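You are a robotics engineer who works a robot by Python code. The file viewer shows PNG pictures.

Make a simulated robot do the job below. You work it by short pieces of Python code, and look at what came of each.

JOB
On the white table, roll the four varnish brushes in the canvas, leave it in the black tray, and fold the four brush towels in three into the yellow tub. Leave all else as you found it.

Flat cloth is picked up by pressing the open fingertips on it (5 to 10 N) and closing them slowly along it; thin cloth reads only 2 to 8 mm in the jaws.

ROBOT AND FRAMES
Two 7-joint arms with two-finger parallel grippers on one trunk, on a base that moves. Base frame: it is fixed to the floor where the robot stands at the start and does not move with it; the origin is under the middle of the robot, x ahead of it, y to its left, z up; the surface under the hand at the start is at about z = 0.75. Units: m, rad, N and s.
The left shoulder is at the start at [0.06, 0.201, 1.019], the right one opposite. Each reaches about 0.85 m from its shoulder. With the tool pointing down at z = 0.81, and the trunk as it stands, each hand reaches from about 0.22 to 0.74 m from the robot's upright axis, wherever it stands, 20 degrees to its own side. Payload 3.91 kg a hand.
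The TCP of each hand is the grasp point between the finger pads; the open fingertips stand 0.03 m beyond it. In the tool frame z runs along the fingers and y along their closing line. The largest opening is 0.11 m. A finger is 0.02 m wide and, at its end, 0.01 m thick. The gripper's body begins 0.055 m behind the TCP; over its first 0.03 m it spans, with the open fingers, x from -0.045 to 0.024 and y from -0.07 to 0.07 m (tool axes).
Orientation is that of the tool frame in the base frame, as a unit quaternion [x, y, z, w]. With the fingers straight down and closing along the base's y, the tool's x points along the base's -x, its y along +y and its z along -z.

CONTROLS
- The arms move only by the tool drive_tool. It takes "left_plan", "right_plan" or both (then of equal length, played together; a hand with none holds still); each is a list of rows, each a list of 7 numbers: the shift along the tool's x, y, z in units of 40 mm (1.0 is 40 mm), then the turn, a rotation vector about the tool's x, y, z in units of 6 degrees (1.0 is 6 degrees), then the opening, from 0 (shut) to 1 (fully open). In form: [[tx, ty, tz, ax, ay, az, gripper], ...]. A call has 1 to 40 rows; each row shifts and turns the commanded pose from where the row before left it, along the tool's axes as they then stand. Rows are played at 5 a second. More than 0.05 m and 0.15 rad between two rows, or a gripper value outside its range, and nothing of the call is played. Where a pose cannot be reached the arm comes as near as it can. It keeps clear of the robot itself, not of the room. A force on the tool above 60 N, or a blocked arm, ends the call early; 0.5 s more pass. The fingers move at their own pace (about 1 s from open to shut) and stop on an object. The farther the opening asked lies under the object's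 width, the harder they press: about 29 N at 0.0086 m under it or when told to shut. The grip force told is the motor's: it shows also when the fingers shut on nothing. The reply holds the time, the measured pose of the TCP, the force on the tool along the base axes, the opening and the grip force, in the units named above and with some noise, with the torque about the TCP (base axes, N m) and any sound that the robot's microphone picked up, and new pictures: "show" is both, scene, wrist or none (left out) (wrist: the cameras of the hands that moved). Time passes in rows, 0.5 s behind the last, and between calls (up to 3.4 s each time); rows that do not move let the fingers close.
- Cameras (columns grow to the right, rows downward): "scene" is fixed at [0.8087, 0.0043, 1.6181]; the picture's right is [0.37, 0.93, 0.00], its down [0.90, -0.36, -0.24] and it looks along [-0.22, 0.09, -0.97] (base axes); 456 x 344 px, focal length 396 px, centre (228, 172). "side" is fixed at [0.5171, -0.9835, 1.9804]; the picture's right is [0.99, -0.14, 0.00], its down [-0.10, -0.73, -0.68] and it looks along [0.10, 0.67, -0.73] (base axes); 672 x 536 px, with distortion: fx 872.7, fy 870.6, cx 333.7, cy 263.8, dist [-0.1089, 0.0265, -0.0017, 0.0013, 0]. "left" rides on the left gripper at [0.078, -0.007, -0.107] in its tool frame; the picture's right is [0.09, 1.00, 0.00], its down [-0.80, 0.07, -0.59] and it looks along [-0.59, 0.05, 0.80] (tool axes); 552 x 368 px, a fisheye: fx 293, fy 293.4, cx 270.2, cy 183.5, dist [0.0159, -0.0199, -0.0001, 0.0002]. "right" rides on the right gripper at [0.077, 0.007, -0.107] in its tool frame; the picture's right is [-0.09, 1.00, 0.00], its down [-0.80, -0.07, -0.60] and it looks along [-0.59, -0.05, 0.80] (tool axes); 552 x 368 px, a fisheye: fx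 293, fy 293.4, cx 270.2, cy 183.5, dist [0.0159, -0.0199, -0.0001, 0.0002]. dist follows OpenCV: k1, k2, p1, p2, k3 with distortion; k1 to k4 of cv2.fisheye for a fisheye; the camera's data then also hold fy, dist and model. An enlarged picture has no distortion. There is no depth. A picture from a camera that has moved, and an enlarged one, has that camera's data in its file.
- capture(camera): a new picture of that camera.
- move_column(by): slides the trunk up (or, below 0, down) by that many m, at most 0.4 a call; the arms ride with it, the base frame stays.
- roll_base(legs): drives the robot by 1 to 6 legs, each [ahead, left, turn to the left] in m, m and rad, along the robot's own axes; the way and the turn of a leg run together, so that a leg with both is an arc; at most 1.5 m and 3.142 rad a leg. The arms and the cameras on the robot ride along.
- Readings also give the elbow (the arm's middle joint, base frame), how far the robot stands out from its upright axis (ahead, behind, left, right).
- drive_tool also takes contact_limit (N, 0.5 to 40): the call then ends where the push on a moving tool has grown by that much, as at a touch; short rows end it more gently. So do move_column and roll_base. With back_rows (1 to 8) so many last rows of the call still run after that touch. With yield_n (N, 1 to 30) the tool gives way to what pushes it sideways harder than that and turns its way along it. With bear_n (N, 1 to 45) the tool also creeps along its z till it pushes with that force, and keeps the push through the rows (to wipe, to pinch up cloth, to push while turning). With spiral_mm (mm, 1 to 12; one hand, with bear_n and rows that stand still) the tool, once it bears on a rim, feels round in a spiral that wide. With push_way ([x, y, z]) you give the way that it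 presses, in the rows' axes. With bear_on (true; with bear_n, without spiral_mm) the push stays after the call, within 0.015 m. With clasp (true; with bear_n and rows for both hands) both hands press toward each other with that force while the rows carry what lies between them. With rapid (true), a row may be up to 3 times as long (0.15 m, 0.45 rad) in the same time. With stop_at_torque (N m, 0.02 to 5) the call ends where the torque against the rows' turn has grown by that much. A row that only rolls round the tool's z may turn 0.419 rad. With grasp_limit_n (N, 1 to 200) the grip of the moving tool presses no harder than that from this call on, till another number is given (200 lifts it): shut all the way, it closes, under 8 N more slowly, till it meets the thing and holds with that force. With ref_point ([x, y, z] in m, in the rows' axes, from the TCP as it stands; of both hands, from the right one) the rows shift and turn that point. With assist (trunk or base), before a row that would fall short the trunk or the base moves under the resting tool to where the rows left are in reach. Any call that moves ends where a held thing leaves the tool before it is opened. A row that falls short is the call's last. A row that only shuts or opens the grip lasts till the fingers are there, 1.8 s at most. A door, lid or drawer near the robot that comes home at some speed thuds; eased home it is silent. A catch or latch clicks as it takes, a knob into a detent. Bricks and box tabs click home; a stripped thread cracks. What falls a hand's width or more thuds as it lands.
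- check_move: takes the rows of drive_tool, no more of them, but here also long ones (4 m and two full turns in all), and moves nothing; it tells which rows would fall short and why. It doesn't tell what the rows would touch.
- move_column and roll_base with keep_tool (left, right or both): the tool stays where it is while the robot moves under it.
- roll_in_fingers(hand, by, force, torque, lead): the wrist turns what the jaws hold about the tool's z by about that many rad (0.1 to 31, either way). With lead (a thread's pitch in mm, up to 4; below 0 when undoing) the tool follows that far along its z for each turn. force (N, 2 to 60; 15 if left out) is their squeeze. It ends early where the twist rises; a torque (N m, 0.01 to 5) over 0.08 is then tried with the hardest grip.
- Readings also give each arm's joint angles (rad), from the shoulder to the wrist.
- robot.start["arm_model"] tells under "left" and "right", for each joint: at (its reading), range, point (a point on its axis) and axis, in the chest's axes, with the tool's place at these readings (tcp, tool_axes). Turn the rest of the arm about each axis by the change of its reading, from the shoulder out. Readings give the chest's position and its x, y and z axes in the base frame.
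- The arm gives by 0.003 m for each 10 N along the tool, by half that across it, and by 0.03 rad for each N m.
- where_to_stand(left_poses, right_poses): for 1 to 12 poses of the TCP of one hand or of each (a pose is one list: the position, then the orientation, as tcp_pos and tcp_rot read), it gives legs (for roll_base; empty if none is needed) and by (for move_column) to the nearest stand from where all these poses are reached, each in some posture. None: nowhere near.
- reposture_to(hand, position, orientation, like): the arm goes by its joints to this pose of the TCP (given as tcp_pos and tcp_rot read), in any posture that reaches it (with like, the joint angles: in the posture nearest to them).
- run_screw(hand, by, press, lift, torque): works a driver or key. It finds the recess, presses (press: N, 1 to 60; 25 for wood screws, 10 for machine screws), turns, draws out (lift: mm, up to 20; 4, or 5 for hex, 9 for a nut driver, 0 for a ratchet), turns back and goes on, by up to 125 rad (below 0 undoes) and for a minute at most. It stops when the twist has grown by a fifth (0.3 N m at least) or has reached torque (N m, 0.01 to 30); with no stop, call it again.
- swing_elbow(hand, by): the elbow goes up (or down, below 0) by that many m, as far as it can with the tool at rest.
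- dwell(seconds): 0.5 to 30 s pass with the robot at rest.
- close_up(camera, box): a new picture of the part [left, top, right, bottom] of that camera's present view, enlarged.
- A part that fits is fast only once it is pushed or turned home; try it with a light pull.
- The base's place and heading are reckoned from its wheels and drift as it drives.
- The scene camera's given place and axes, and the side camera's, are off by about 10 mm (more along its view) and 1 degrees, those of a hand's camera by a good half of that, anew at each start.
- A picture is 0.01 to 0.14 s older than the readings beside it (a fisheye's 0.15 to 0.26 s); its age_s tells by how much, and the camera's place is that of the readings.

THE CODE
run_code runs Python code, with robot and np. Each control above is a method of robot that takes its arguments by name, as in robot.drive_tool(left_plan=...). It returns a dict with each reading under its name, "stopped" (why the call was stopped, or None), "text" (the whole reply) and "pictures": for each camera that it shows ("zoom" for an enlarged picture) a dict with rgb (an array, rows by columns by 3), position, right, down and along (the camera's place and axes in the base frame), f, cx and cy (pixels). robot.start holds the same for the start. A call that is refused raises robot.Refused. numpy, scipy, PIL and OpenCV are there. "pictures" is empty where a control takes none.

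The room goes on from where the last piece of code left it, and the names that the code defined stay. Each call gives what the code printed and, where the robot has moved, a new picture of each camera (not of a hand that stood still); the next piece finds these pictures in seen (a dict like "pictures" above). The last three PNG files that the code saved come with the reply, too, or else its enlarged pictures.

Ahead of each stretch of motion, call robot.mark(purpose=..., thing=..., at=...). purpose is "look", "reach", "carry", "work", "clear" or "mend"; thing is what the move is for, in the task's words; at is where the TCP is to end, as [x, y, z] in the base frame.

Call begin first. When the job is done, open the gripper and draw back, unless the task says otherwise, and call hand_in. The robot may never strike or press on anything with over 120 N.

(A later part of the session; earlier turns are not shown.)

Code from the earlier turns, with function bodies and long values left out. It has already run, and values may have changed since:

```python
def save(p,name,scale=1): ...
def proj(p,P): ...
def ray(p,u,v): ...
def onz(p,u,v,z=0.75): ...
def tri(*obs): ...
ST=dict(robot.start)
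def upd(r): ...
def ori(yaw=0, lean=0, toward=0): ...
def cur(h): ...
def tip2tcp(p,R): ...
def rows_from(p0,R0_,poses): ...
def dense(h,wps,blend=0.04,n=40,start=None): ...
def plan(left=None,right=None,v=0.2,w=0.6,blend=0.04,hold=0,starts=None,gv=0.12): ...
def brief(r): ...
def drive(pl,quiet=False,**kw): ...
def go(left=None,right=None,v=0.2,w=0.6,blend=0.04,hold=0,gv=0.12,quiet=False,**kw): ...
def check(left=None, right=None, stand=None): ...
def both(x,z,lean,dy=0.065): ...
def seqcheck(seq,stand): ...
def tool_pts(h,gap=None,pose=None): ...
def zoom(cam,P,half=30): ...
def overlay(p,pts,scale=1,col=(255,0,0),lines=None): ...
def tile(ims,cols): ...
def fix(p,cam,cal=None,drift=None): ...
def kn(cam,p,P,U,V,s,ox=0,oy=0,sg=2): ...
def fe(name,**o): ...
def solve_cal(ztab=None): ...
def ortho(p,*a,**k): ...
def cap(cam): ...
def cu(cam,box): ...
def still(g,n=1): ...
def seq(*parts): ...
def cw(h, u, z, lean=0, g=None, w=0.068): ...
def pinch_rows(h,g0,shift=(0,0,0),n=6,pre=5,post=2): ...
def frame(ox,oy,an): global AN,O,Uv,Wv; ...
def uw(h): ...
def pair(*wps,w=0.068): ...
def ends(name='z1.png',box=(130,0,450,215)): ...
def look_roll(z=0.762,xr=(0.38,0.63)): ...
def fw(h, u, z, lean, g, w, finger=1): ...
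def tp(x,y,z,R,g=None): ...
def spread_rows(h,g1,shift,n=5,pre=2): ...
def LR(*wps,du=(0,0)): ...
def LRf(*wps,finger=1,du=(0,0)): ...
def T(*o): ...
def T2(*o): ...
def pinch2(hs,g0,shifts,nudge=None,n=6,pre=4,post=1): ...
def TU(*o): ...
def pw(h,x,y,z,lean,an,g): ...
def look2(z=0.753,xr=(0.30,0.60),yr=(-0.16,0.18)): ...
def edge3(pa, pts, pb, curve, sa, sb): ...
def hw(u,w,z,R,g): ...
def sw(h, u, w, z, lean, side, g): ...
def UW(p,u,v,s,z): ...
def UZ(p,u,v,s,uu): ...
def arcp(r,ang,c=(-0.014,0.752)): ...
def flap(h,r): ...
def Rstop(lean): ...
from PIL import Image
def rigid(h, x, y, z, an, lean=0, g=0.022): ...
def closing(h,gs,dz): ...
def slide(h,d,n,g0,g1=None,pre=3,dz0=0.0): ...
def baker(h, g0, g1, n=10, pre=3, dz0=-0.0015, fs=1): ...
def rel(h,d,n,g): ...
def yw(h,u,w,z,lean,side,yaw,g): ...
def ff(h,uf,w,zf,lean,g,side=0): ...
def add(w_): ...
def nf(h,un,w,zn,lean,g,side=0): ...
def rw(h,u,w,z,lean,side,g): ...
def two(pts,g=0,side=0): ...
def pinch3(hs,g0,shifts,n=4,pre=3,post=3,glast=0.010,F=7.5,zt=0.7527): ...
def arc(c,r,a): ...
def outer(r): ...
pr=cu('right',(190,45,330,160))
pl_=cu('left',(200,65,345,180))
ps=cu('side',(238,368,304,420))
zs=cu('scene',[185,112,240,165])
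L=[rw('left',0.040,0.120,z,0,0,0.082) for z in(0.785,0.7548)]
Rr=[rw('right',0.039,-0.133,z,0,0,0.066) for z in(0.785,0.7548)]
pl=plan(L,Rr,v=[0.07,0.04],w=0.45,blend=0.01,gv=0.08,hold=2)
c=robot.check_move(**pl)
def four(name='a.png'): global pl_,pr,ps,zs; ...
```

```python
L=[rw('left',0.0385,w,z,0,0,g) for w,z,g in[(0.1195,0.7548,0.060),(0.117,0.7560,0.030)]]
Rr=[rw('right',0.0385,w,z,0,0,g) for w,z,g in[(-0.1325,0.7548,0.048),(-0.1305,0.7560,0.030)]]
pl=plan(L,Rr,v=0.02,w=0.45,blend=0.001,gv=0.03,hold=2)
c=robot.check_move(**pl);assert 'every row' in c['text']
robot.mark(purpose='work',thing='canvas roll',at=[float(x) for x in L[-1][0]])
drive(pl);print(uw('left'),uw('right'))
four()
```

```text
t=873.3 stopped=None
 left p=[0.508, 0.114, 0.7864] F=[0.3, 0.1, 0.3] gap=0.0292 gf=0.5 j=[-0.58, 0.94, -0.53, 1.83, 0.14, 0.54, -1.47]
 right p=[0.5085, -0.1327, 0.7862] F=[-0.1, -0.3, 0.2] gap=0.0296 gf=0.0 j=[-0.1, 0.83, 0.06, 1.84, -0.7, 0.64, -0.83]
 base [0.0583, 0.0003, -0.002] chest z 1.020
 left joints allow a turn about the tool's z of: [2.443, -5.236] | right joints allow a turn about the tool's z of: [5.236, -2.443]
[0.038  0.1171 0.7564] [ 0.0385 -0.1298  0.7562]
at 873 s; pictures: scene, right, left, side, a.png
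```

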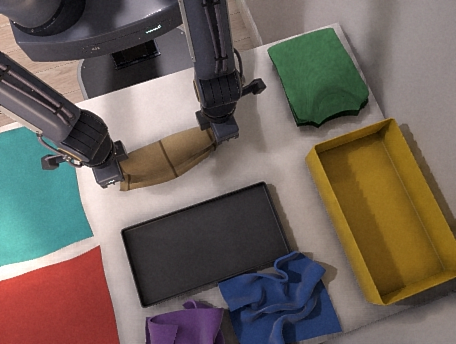

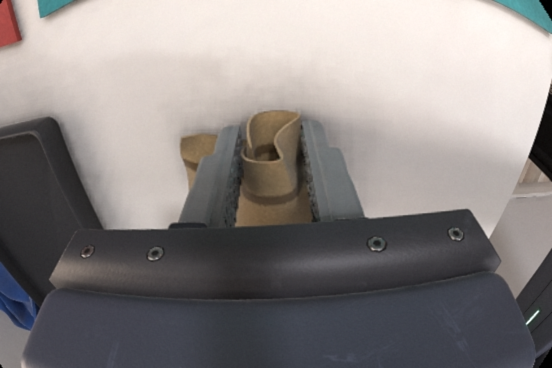

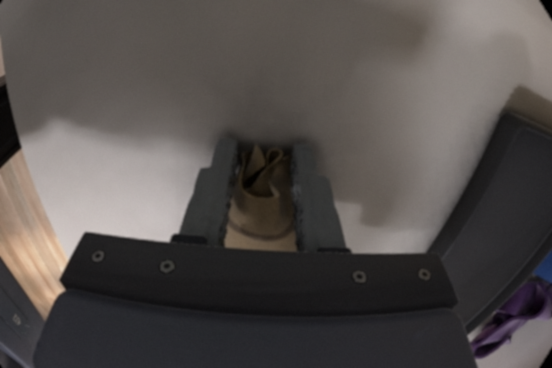

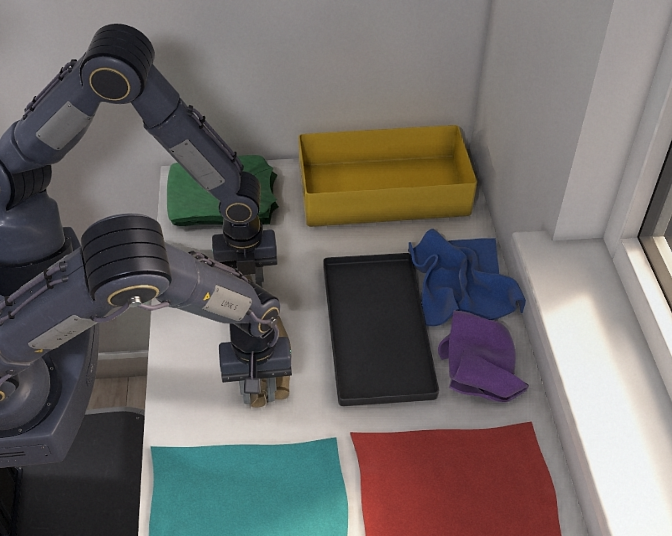

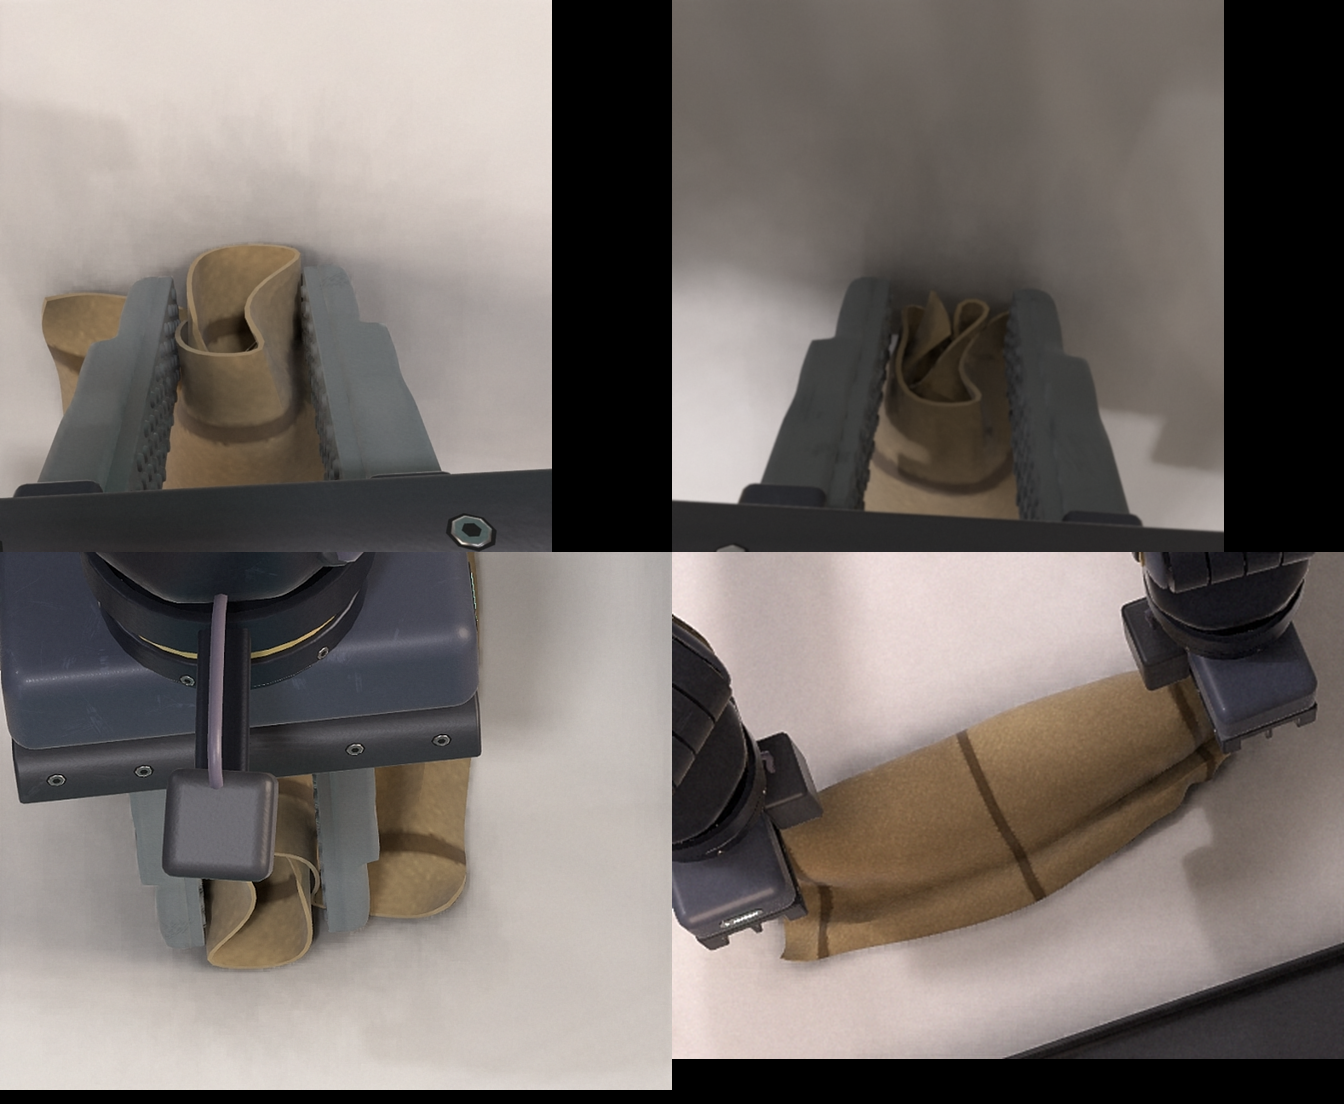

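```python
pl=dict(left_plan=rel('left',[0,-0.0015,0.0005],1,0.018)+rel('left',[0,-0.001,0],1,0.0)+still(0,5),
        right_plan=rel('right',[0,0.001,0.0005],1,0.018)+rel('right',[0,0.001,0],1,0.0)+still(0,5))
drive(pl,grasp_limit_n=18);print(uw('left'),uw('right'))
four()
```

```text
t=875.2 stopped=None
 left p=[0.5087, 0.111, 0.7865] F=[-0.3, 0.6, 1.8] gap=0.0096 gf=17.1 j=[-0.59, 0.94, -0.53, 1.82, 0.14, 0.56, -1.46]
 right p=[0.5089, -0.1312, 0.7865] F=[-0.1, -0.2, 0.4] gap=0.0102 gf=16.6 j=[-0.1, 0.83, 0.06, 1.84, -0.69, 0.64, -0.83]
 base [0.0583, 0.0003, -0.002] chest z 1.020
 left joints allow a turn about the tool's z of: [2.443, -5.236] | right joints allow a turn about the tool's z of: [5.236, -2.443]
[0.0384 0.1142 0.7565] [ 0.0389 -0.1282  0.7565]
at 875 s; pictures: scene, right, left, side, a.png
```

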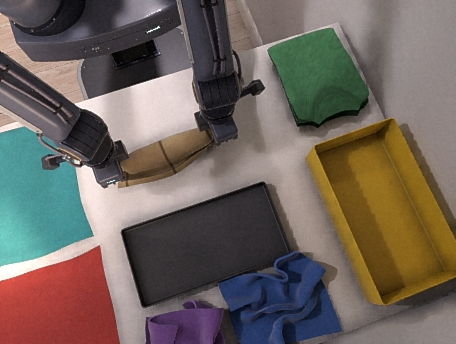

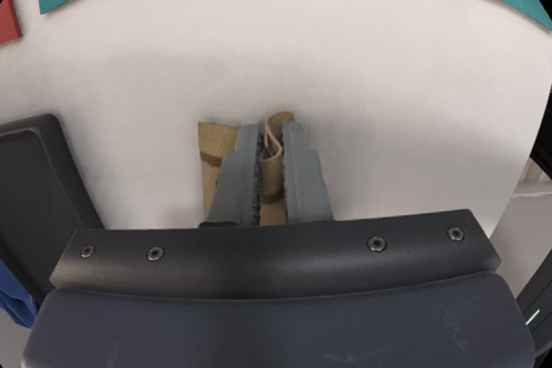

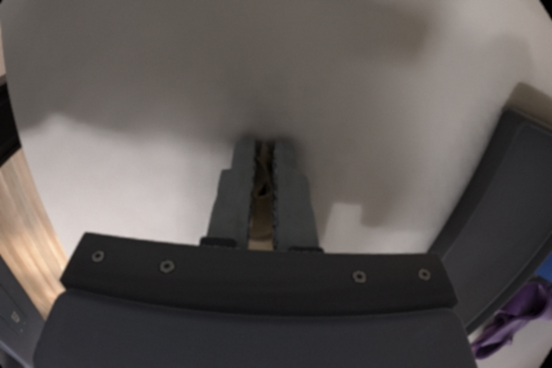

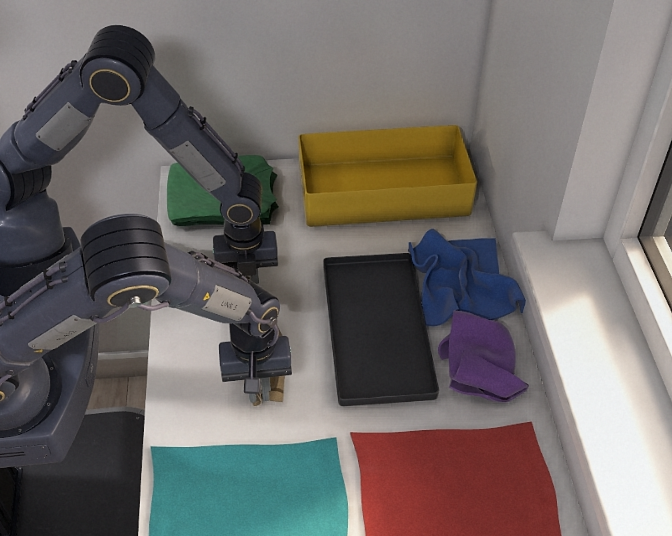

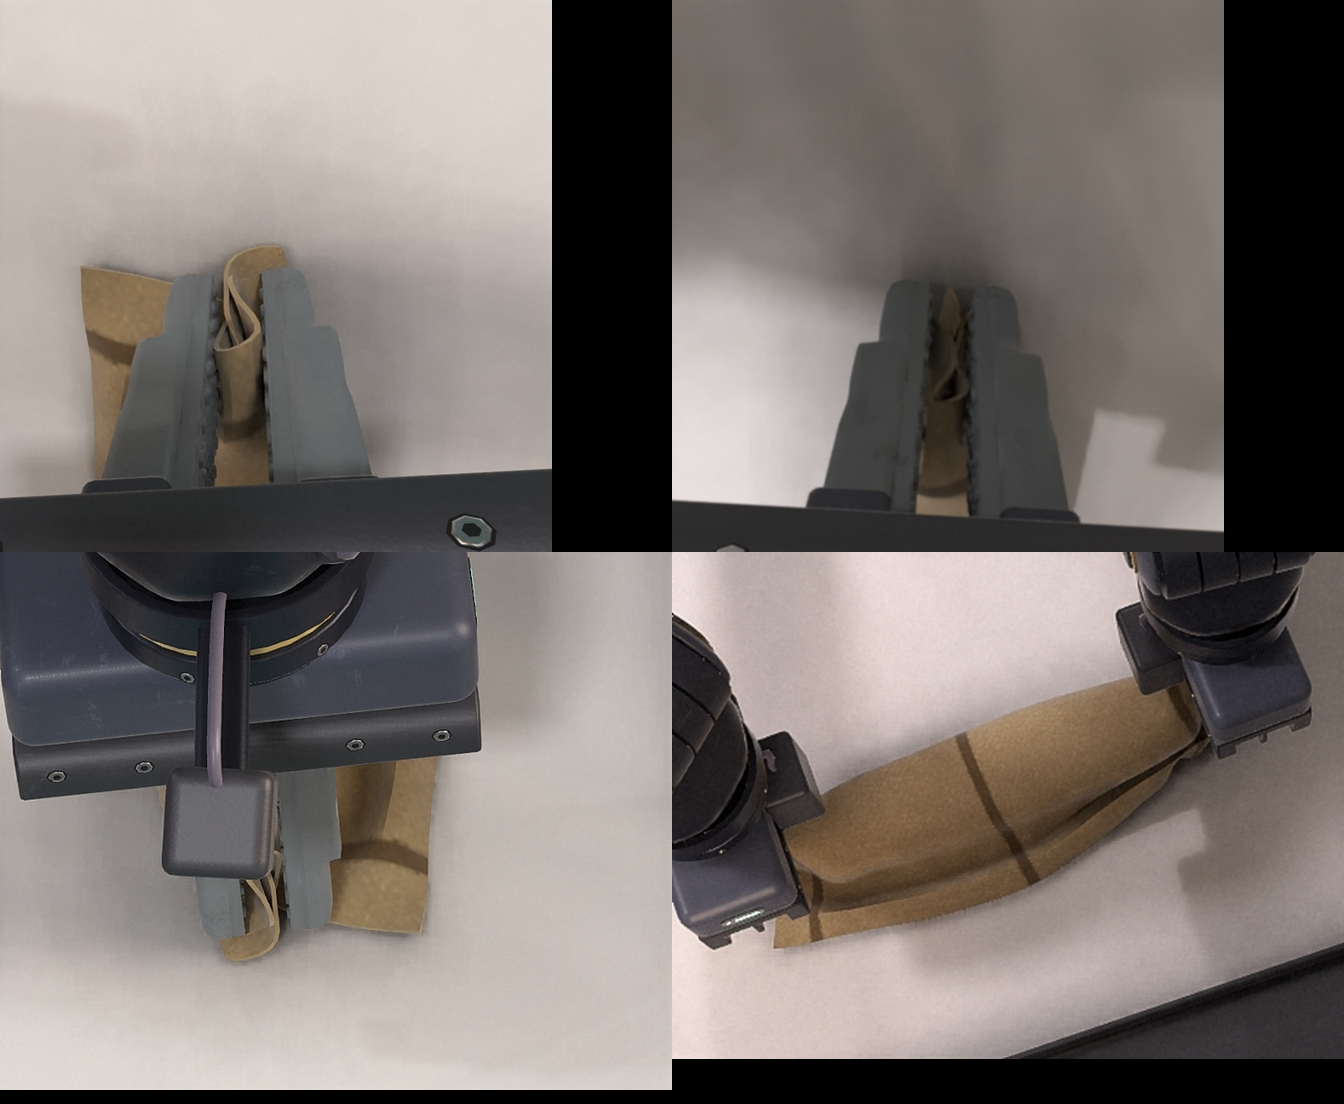

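```python
robot.mark(purpose='carry',thing='canvas roll',at=[0.73,0.12,0.79])
pl=dict(left_plan=rel('left',[0,0,0.02],5,0)+still(0,3),right_plan=rel('right',[0,0,0.02],5,0)+still(0,3))
drive(pl);print(uw('left'),uw('right'),ST['left_mean force'],ST['right_mean force'])
four()
```

```text
t=876.9 stopped=None
 left p=[0.5084, 0.1115, 0.8064] F=[0.0, -0.1, -0.4] gap=0.0094 gf=16.0 j=[-0.62, 0.89, -0.55, 1.82, 0.12, 0.6, -1.44]
 right p=[0.5082, -0.131, 0.8063] F=[0.2, -0.4, -0.2] gap=0.0102 gf=16.5 j=[-0.1, 0.78, 0.08, 1.85, -0.67, 0.69, -0.85]
 base [0.0583, 0.0003, -0.002] chest z 1.020
 left joints allow a turn about the tool's z of: [2.443, -5.236] | right joints allow a turn about the tool's z of: [5.236, -2.443]
[0.0381 0.1147 0.7764] [ 0.0383 -0.128   0.7763] [0.1, 0.07, -0.37] [0.18, -0.34, -0.21]
at 877 s; pictures: scene, right, left, side, a.png
```

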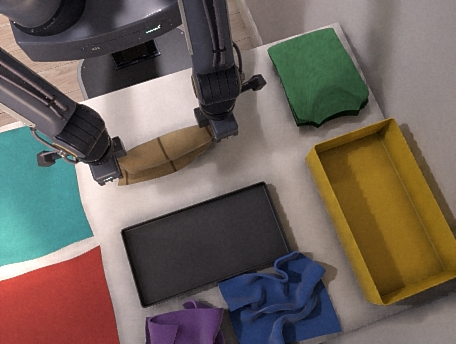

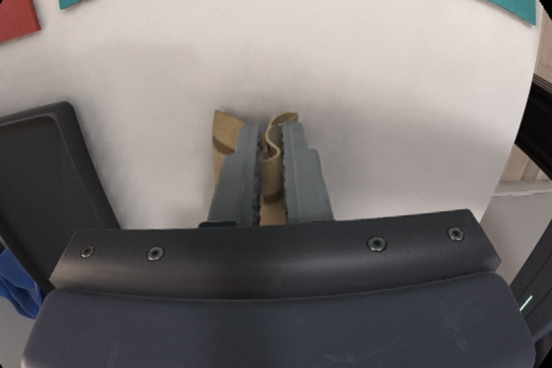

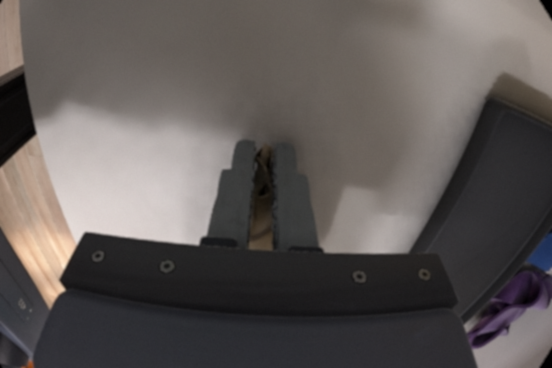

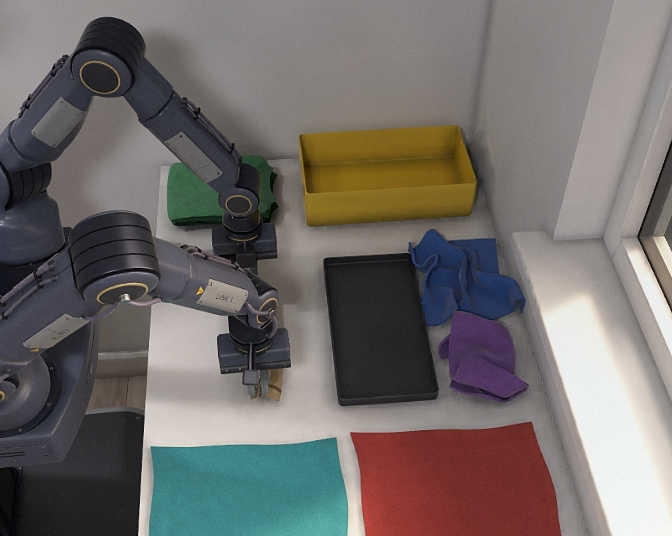

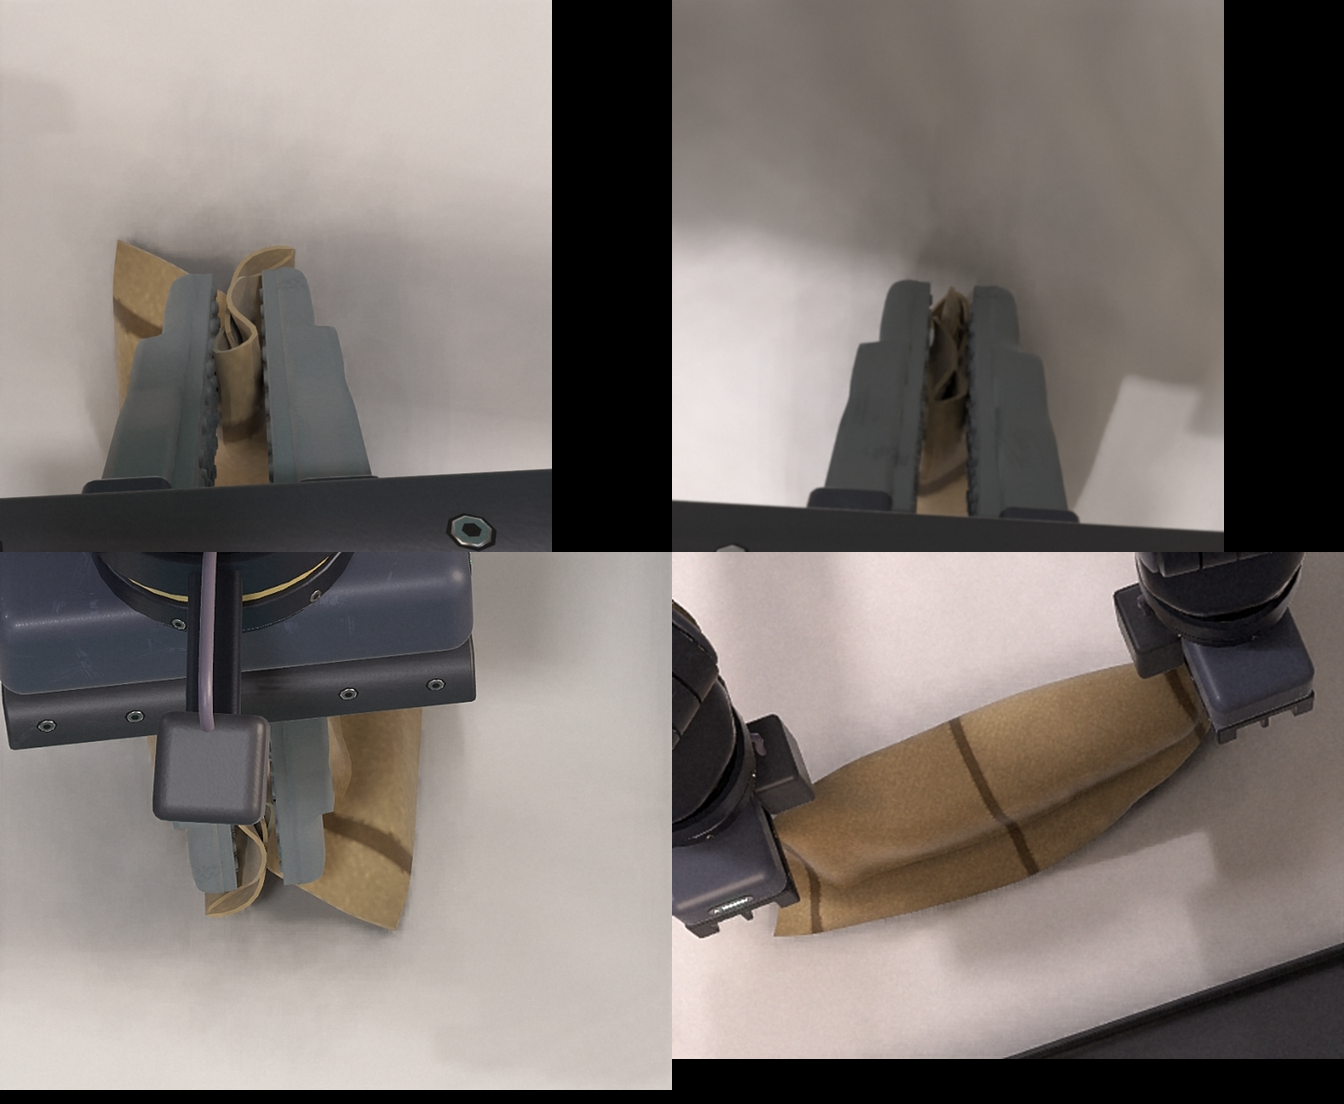

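```python
L=[rw('left',u,w,z,0,0,0) for u,w,z in[(0.042,0.1147,0.805),(0.075,0.117,0.806),(0.115,0.120,0.797)]]
Rr=[rw('right',u,w,z,0,0,0) for u,w,z in[(0.042,-0.128,0.805),(0.075,-0.1257,0.806),(0.115,-0.1227,0.797)]]
pl=plan(L,Rr,v=0.07,w=0.45,blend=0.015)
c=robot.check_move(**pl);assert 'every row' in c['text']
drive(pl);print(uw('left'),uw('right'))
pr=cu('right',(170,40,400,230));pl_=cu('left',(150,50,380,240));ps=cu('side',(260,330,360,415));zs=cu('scene',[100,120,260,240])
tile([Image.fromarray(p['rgb']) for p in(pr,pl_,ps)]+[Image.fromarray(zs['rgb']).resize((672,507),Image.LANCZOS)],2).save('a.png')
# reach test for the set-down
for ue in(0.235,0.245,0.255):
  for ln in(0,-6,-10):
    t=plan([rw('left',ue,0.120,0.759,ln,0,0)],[rw('right',ue,-0.1227,0.759,ln,0,0)],v=0.1)
    print(ue,ln,robot.check_move(**t)['text'][:90])
```

```text
t=879.0 stopped=None
 left p=[0.5847, 0.1167, 0.8277] F=[0.0, -0.2, -0.1] gap=0.0094 gf=16.0 j=[-0.53, 0.96, -0.54, 1.53, 0.12, 0.8, -1.48]
 right p=[0.5853, -0.1257, 0.8266] F=[0.1, -0.4, -0.1] gap=0.0102 gf=16.1 j=[-0.07, 0.88, 0.14, 1.53, -0.6, 0.89, -0.99]
 base [0.0583, 0.0003, -0.002] chest z 1.019
 left joints allow a turn about the tool's z of: [2.269, -5.061] | right joints allow a turn about the tool's z of: [5.061, -2.269]
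[0.1148 0.1197 0.7977] [ 0.1153 -0.1228  0.7966]
0.235 0 every row is in reach
0.235 -6 every row is in reach
0.235 -10 every row is in reach
0.245 0 every row is in reach
0.245 -6 every row is in reach
0.245 -10 every row is in reach
0.255 0 every row is in reach
0.255 -6 every row is in reach
0.255 -10 every row is in reach
at 880 s; pictures: scene, right, left, side, a.png
```

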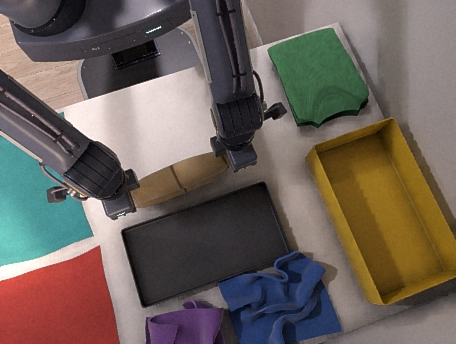

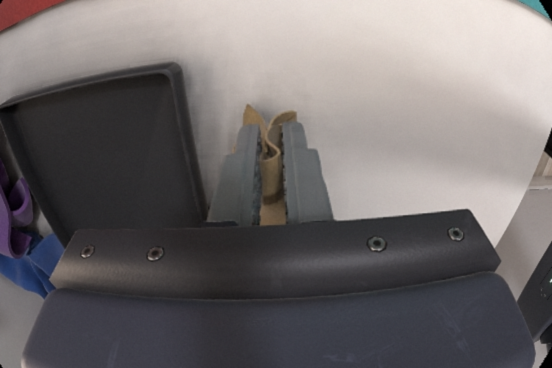

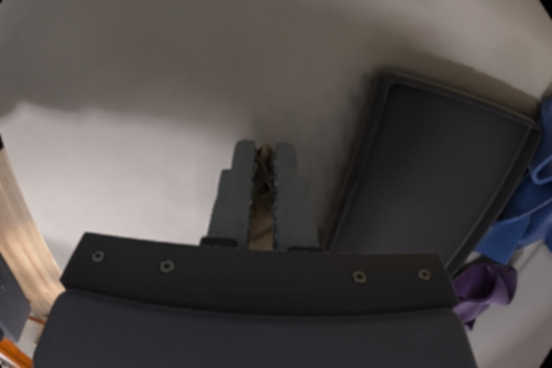

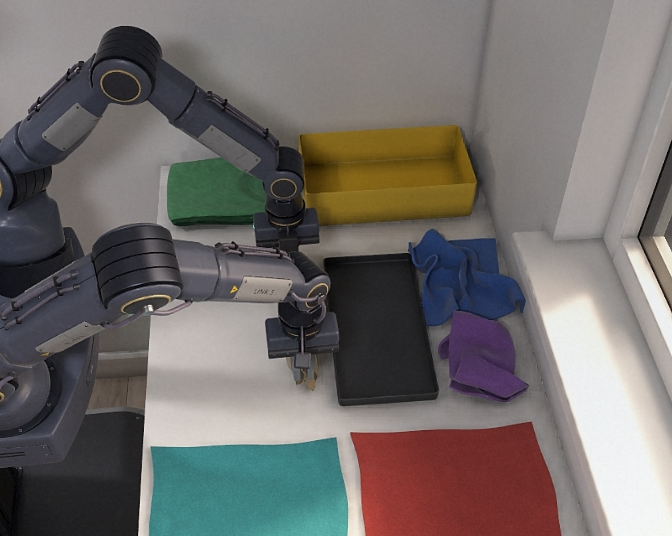

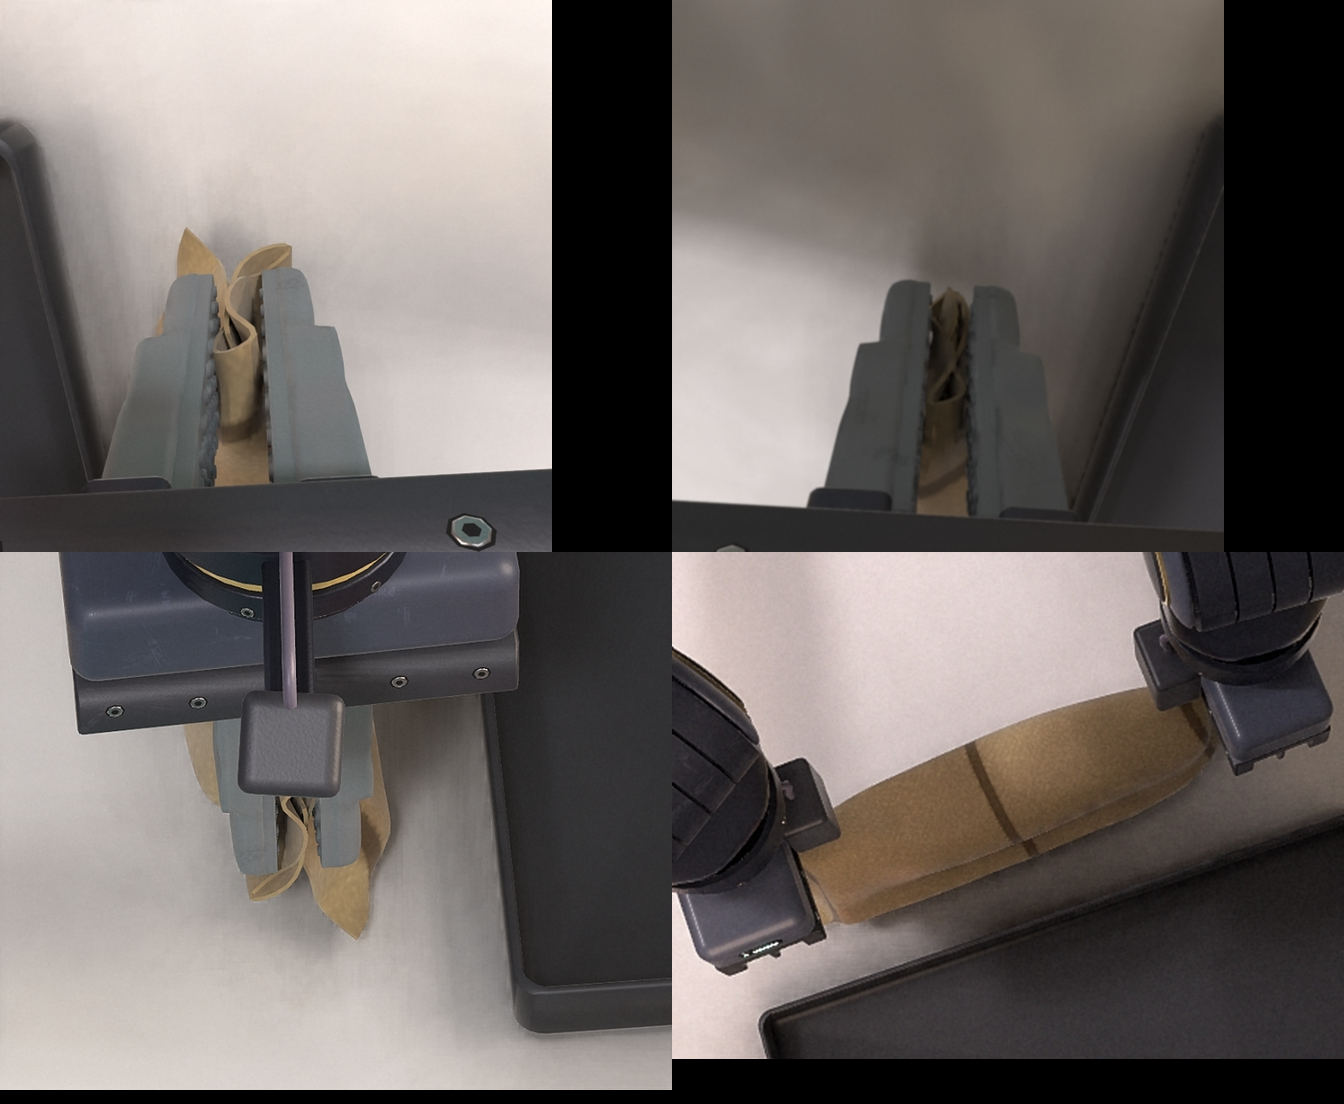

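```python
pts=[(0.150,0.790,0),(0.198,0.787,0),(0.215,0.776,0),(0.240,0.767,-1),(0.264,0.7615,-3)]
L=[rw('left',u,0.1200,z,l,0,0) for u,z,l in pts]
Rr=[rw('right',u,-0.1227,z,l,0,0) for u,z,l in pts]
pl=plan(L,Rr,v=[0.07,0.06,0.05,0.04,0.035],w=0.45,blend=0.012,hold=2)
c=robot.check_move(**pl);print(c['text'][:300]);assert 'every row' in c['text']
drive(pl);print(uw('left'),uw('right'))
def four2(name='a.png'):
    global pr,pl_,ps,zs
    pr=cu('right',(170,40,400,230));pl_=cu('left',(150,50,380,240));ps=cu('side',(335,335,435,415));zs=cu('scene',[120,180,280,300])
    tile([Image.fromarray(p['rgb']) for p in(pr,pl_,ps)]+[Image.fromarray(zs['rgb']).resize((672,507),Image.LANCZOS)],2).save(name)
four2()
```

```text
every row is in reach
t=883.8 stopped=None
 left p=[0.7332, 0.1159, 0.8018] F=[-7.0, -0.6, 19.9] gap=0.0092 gf=18.8 j=[-0.29, 1.33, -0.49, 0.72, 0.14, 1.12, -1.49]
 right p=[0.7323, -0.125, 0.7937] F=[-0.9, -0.6, 5.3] gap=0.0050 gf=18.1 j=[-0.05, 1.3, 0.17, 0.74, -0.56, 1.15, -1.25]
 base [0.0583, 0.0003, -0.002] chest z 1.020
 left joints allow a turn about the tool's z of: [1.745, -4.712] | right joints allow a turn about the tool's z of: [4.538, -1.745]
[0.2648 0.1188 0.7718] [ 0.2639 -0.1219  0.7637]
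at 884 s; pictures: scene, right, left, side, a.png
```

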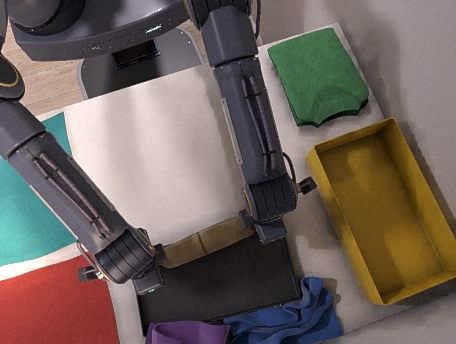

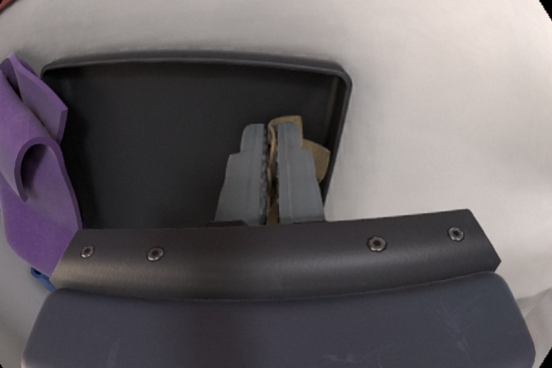

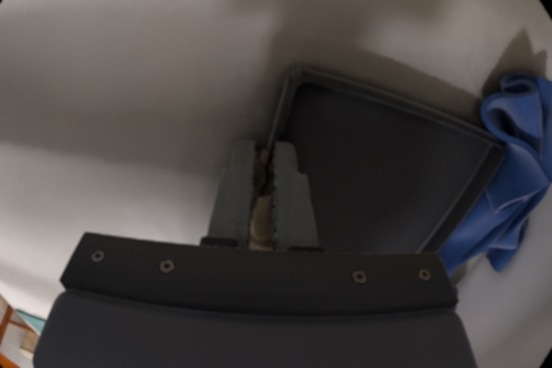

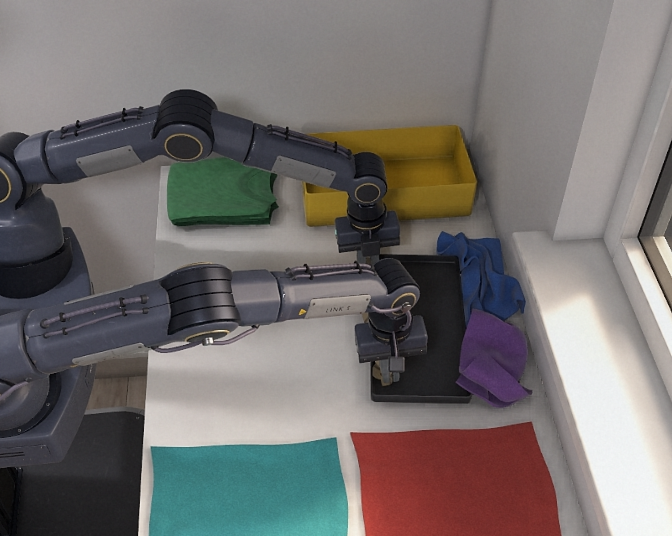

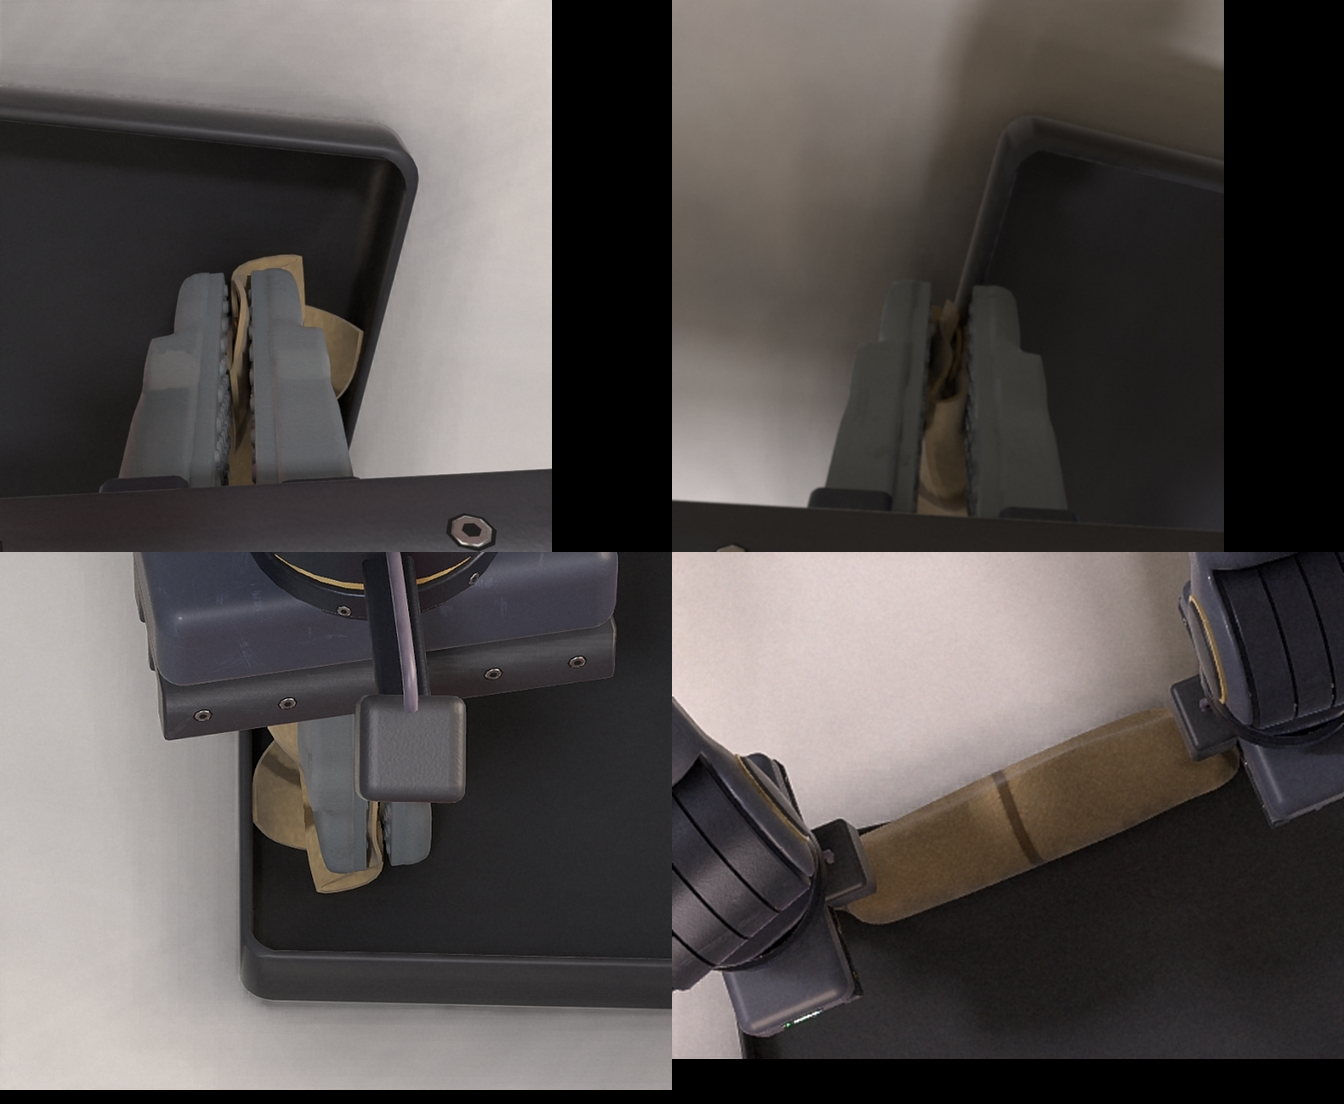

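```python
robot.mark(purpose='mend',thing='canvas roll',at=[0.733,0.117,0.825])
pl=dict(left_plan=rel('left',[0,0,0.034],7,0)+still(0,2),right_plan=rel('right',[0,0,0.034],7,0)+still(0,2))
drive(pl);print(uw('left'),uw('right'))
four2()
```

```text
t=885.7 stopped=None
 left p=[0.7333, 0.1172, 0.8263] F=[0.2, 0.9, -0.2] gap=0.0090 gf=18.1 j=[-0.3, 1.28, -0.49, 0.75, 0.13, 1.15, -1.48]
 right p=[0.7334, -0.1242, 0.8262] F=[0.0, -0.8, -0.3] gap=0.0048 gf=17.6 j=[-0.07, 1.24, 0.17, 0.75, -0.56, 1.2, -1.25]
 base [0.0583, 0.0003, -0.002] chest z 1.019
 left joints allow a turn about the tool's z of: [1.745, -4.712] | right joints allow a turn about the tool's z of: [4.538, -1.745]
[0.265  0.12   0.7963] [ 0.265  -0.1212  0.7962]
at 886 s; pictures: scene, right, left, side, a.png
```

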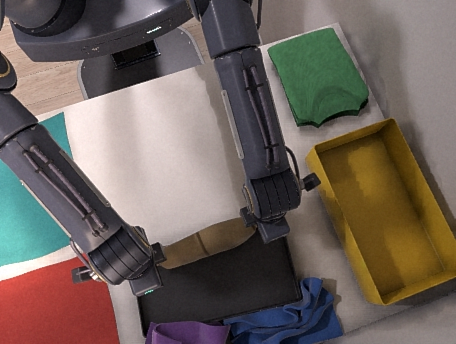

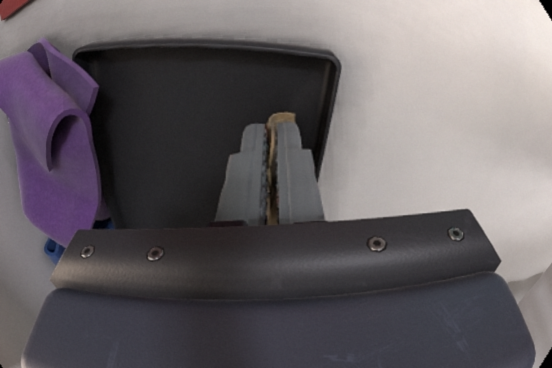

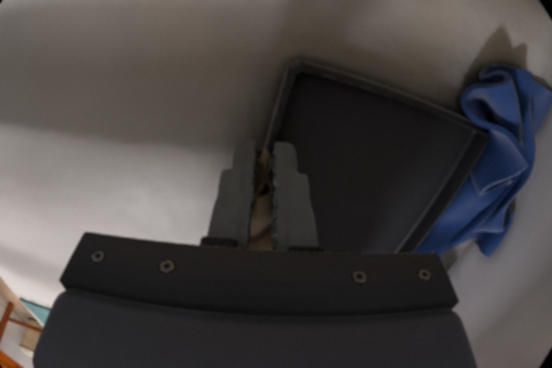

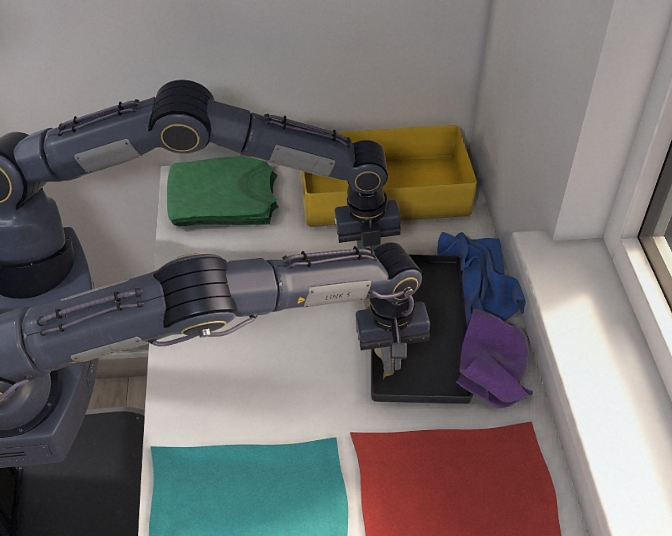

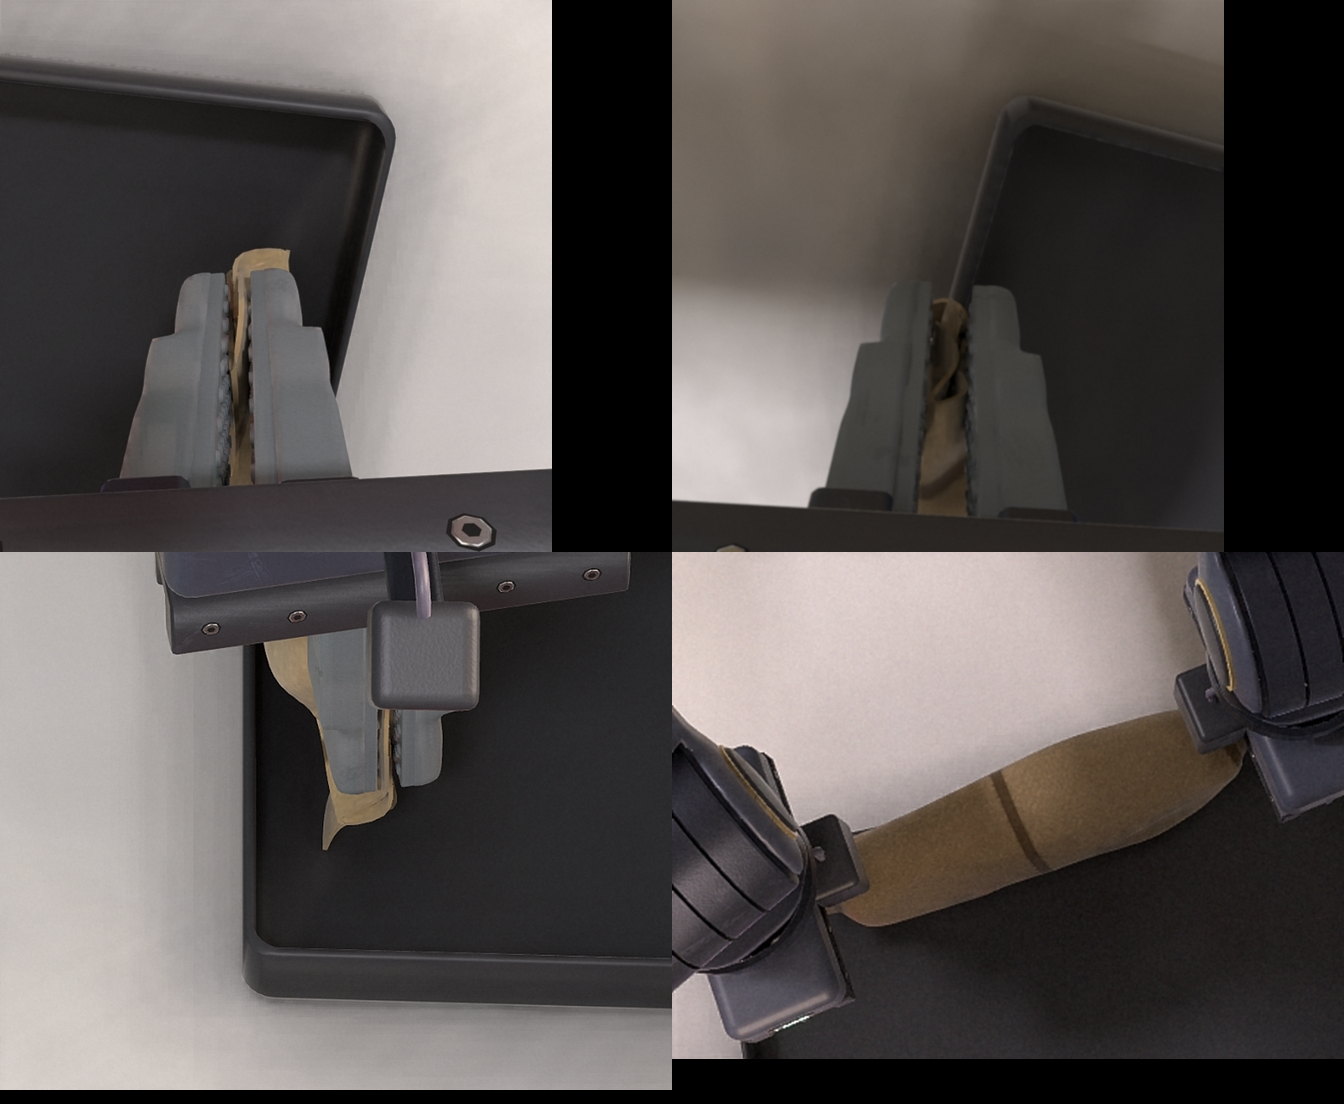

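```python
sc=cu('scene',[110,190,340,344]);sd=cu('side',[340,230,520,420])
tile([ortho(q,(0.66,0.96),(-0.22,0.22),z=0.770,res=0.0007,grid=0.02) for q in(sc,sd,cap('right'),cap('left'))],2).save('o1.png')
for ue in(0.30,0.32,0.335):
  for ln in(-8,-14,-20,-26):
    t=plan([rw('left',ue,0.120,0.763,ln,0,0)],[rw('right',ue,-0.1212,0.763,ln,0,0)],v=0.1)
    print(ue,ln,robot.check_move(**t)['text'][:120].replace('\n',' '))
```

```text
0.3 -8 every row is in reach
0.3 -14 every row is in reach
0.3 -20 every row is in reach
0.3 -26 every row is in reach
0.32 -8 every row is in reach
0.32 -14 every row is in reach
0.32 -20 every row is in reach
0.32 -26 every row is in reach
0.335 -8 left hand would fall short: row 5 (row 5: joint 4 at its end (1 is at the shoulder); short by 0.01 m and 0.0 rad; no cle
0.335 -14 every row is in reach
0.335 -20 every row is in reach
0.335 -26 every row is in reach
at 886 s; pictures: scene, side, o1.png
```

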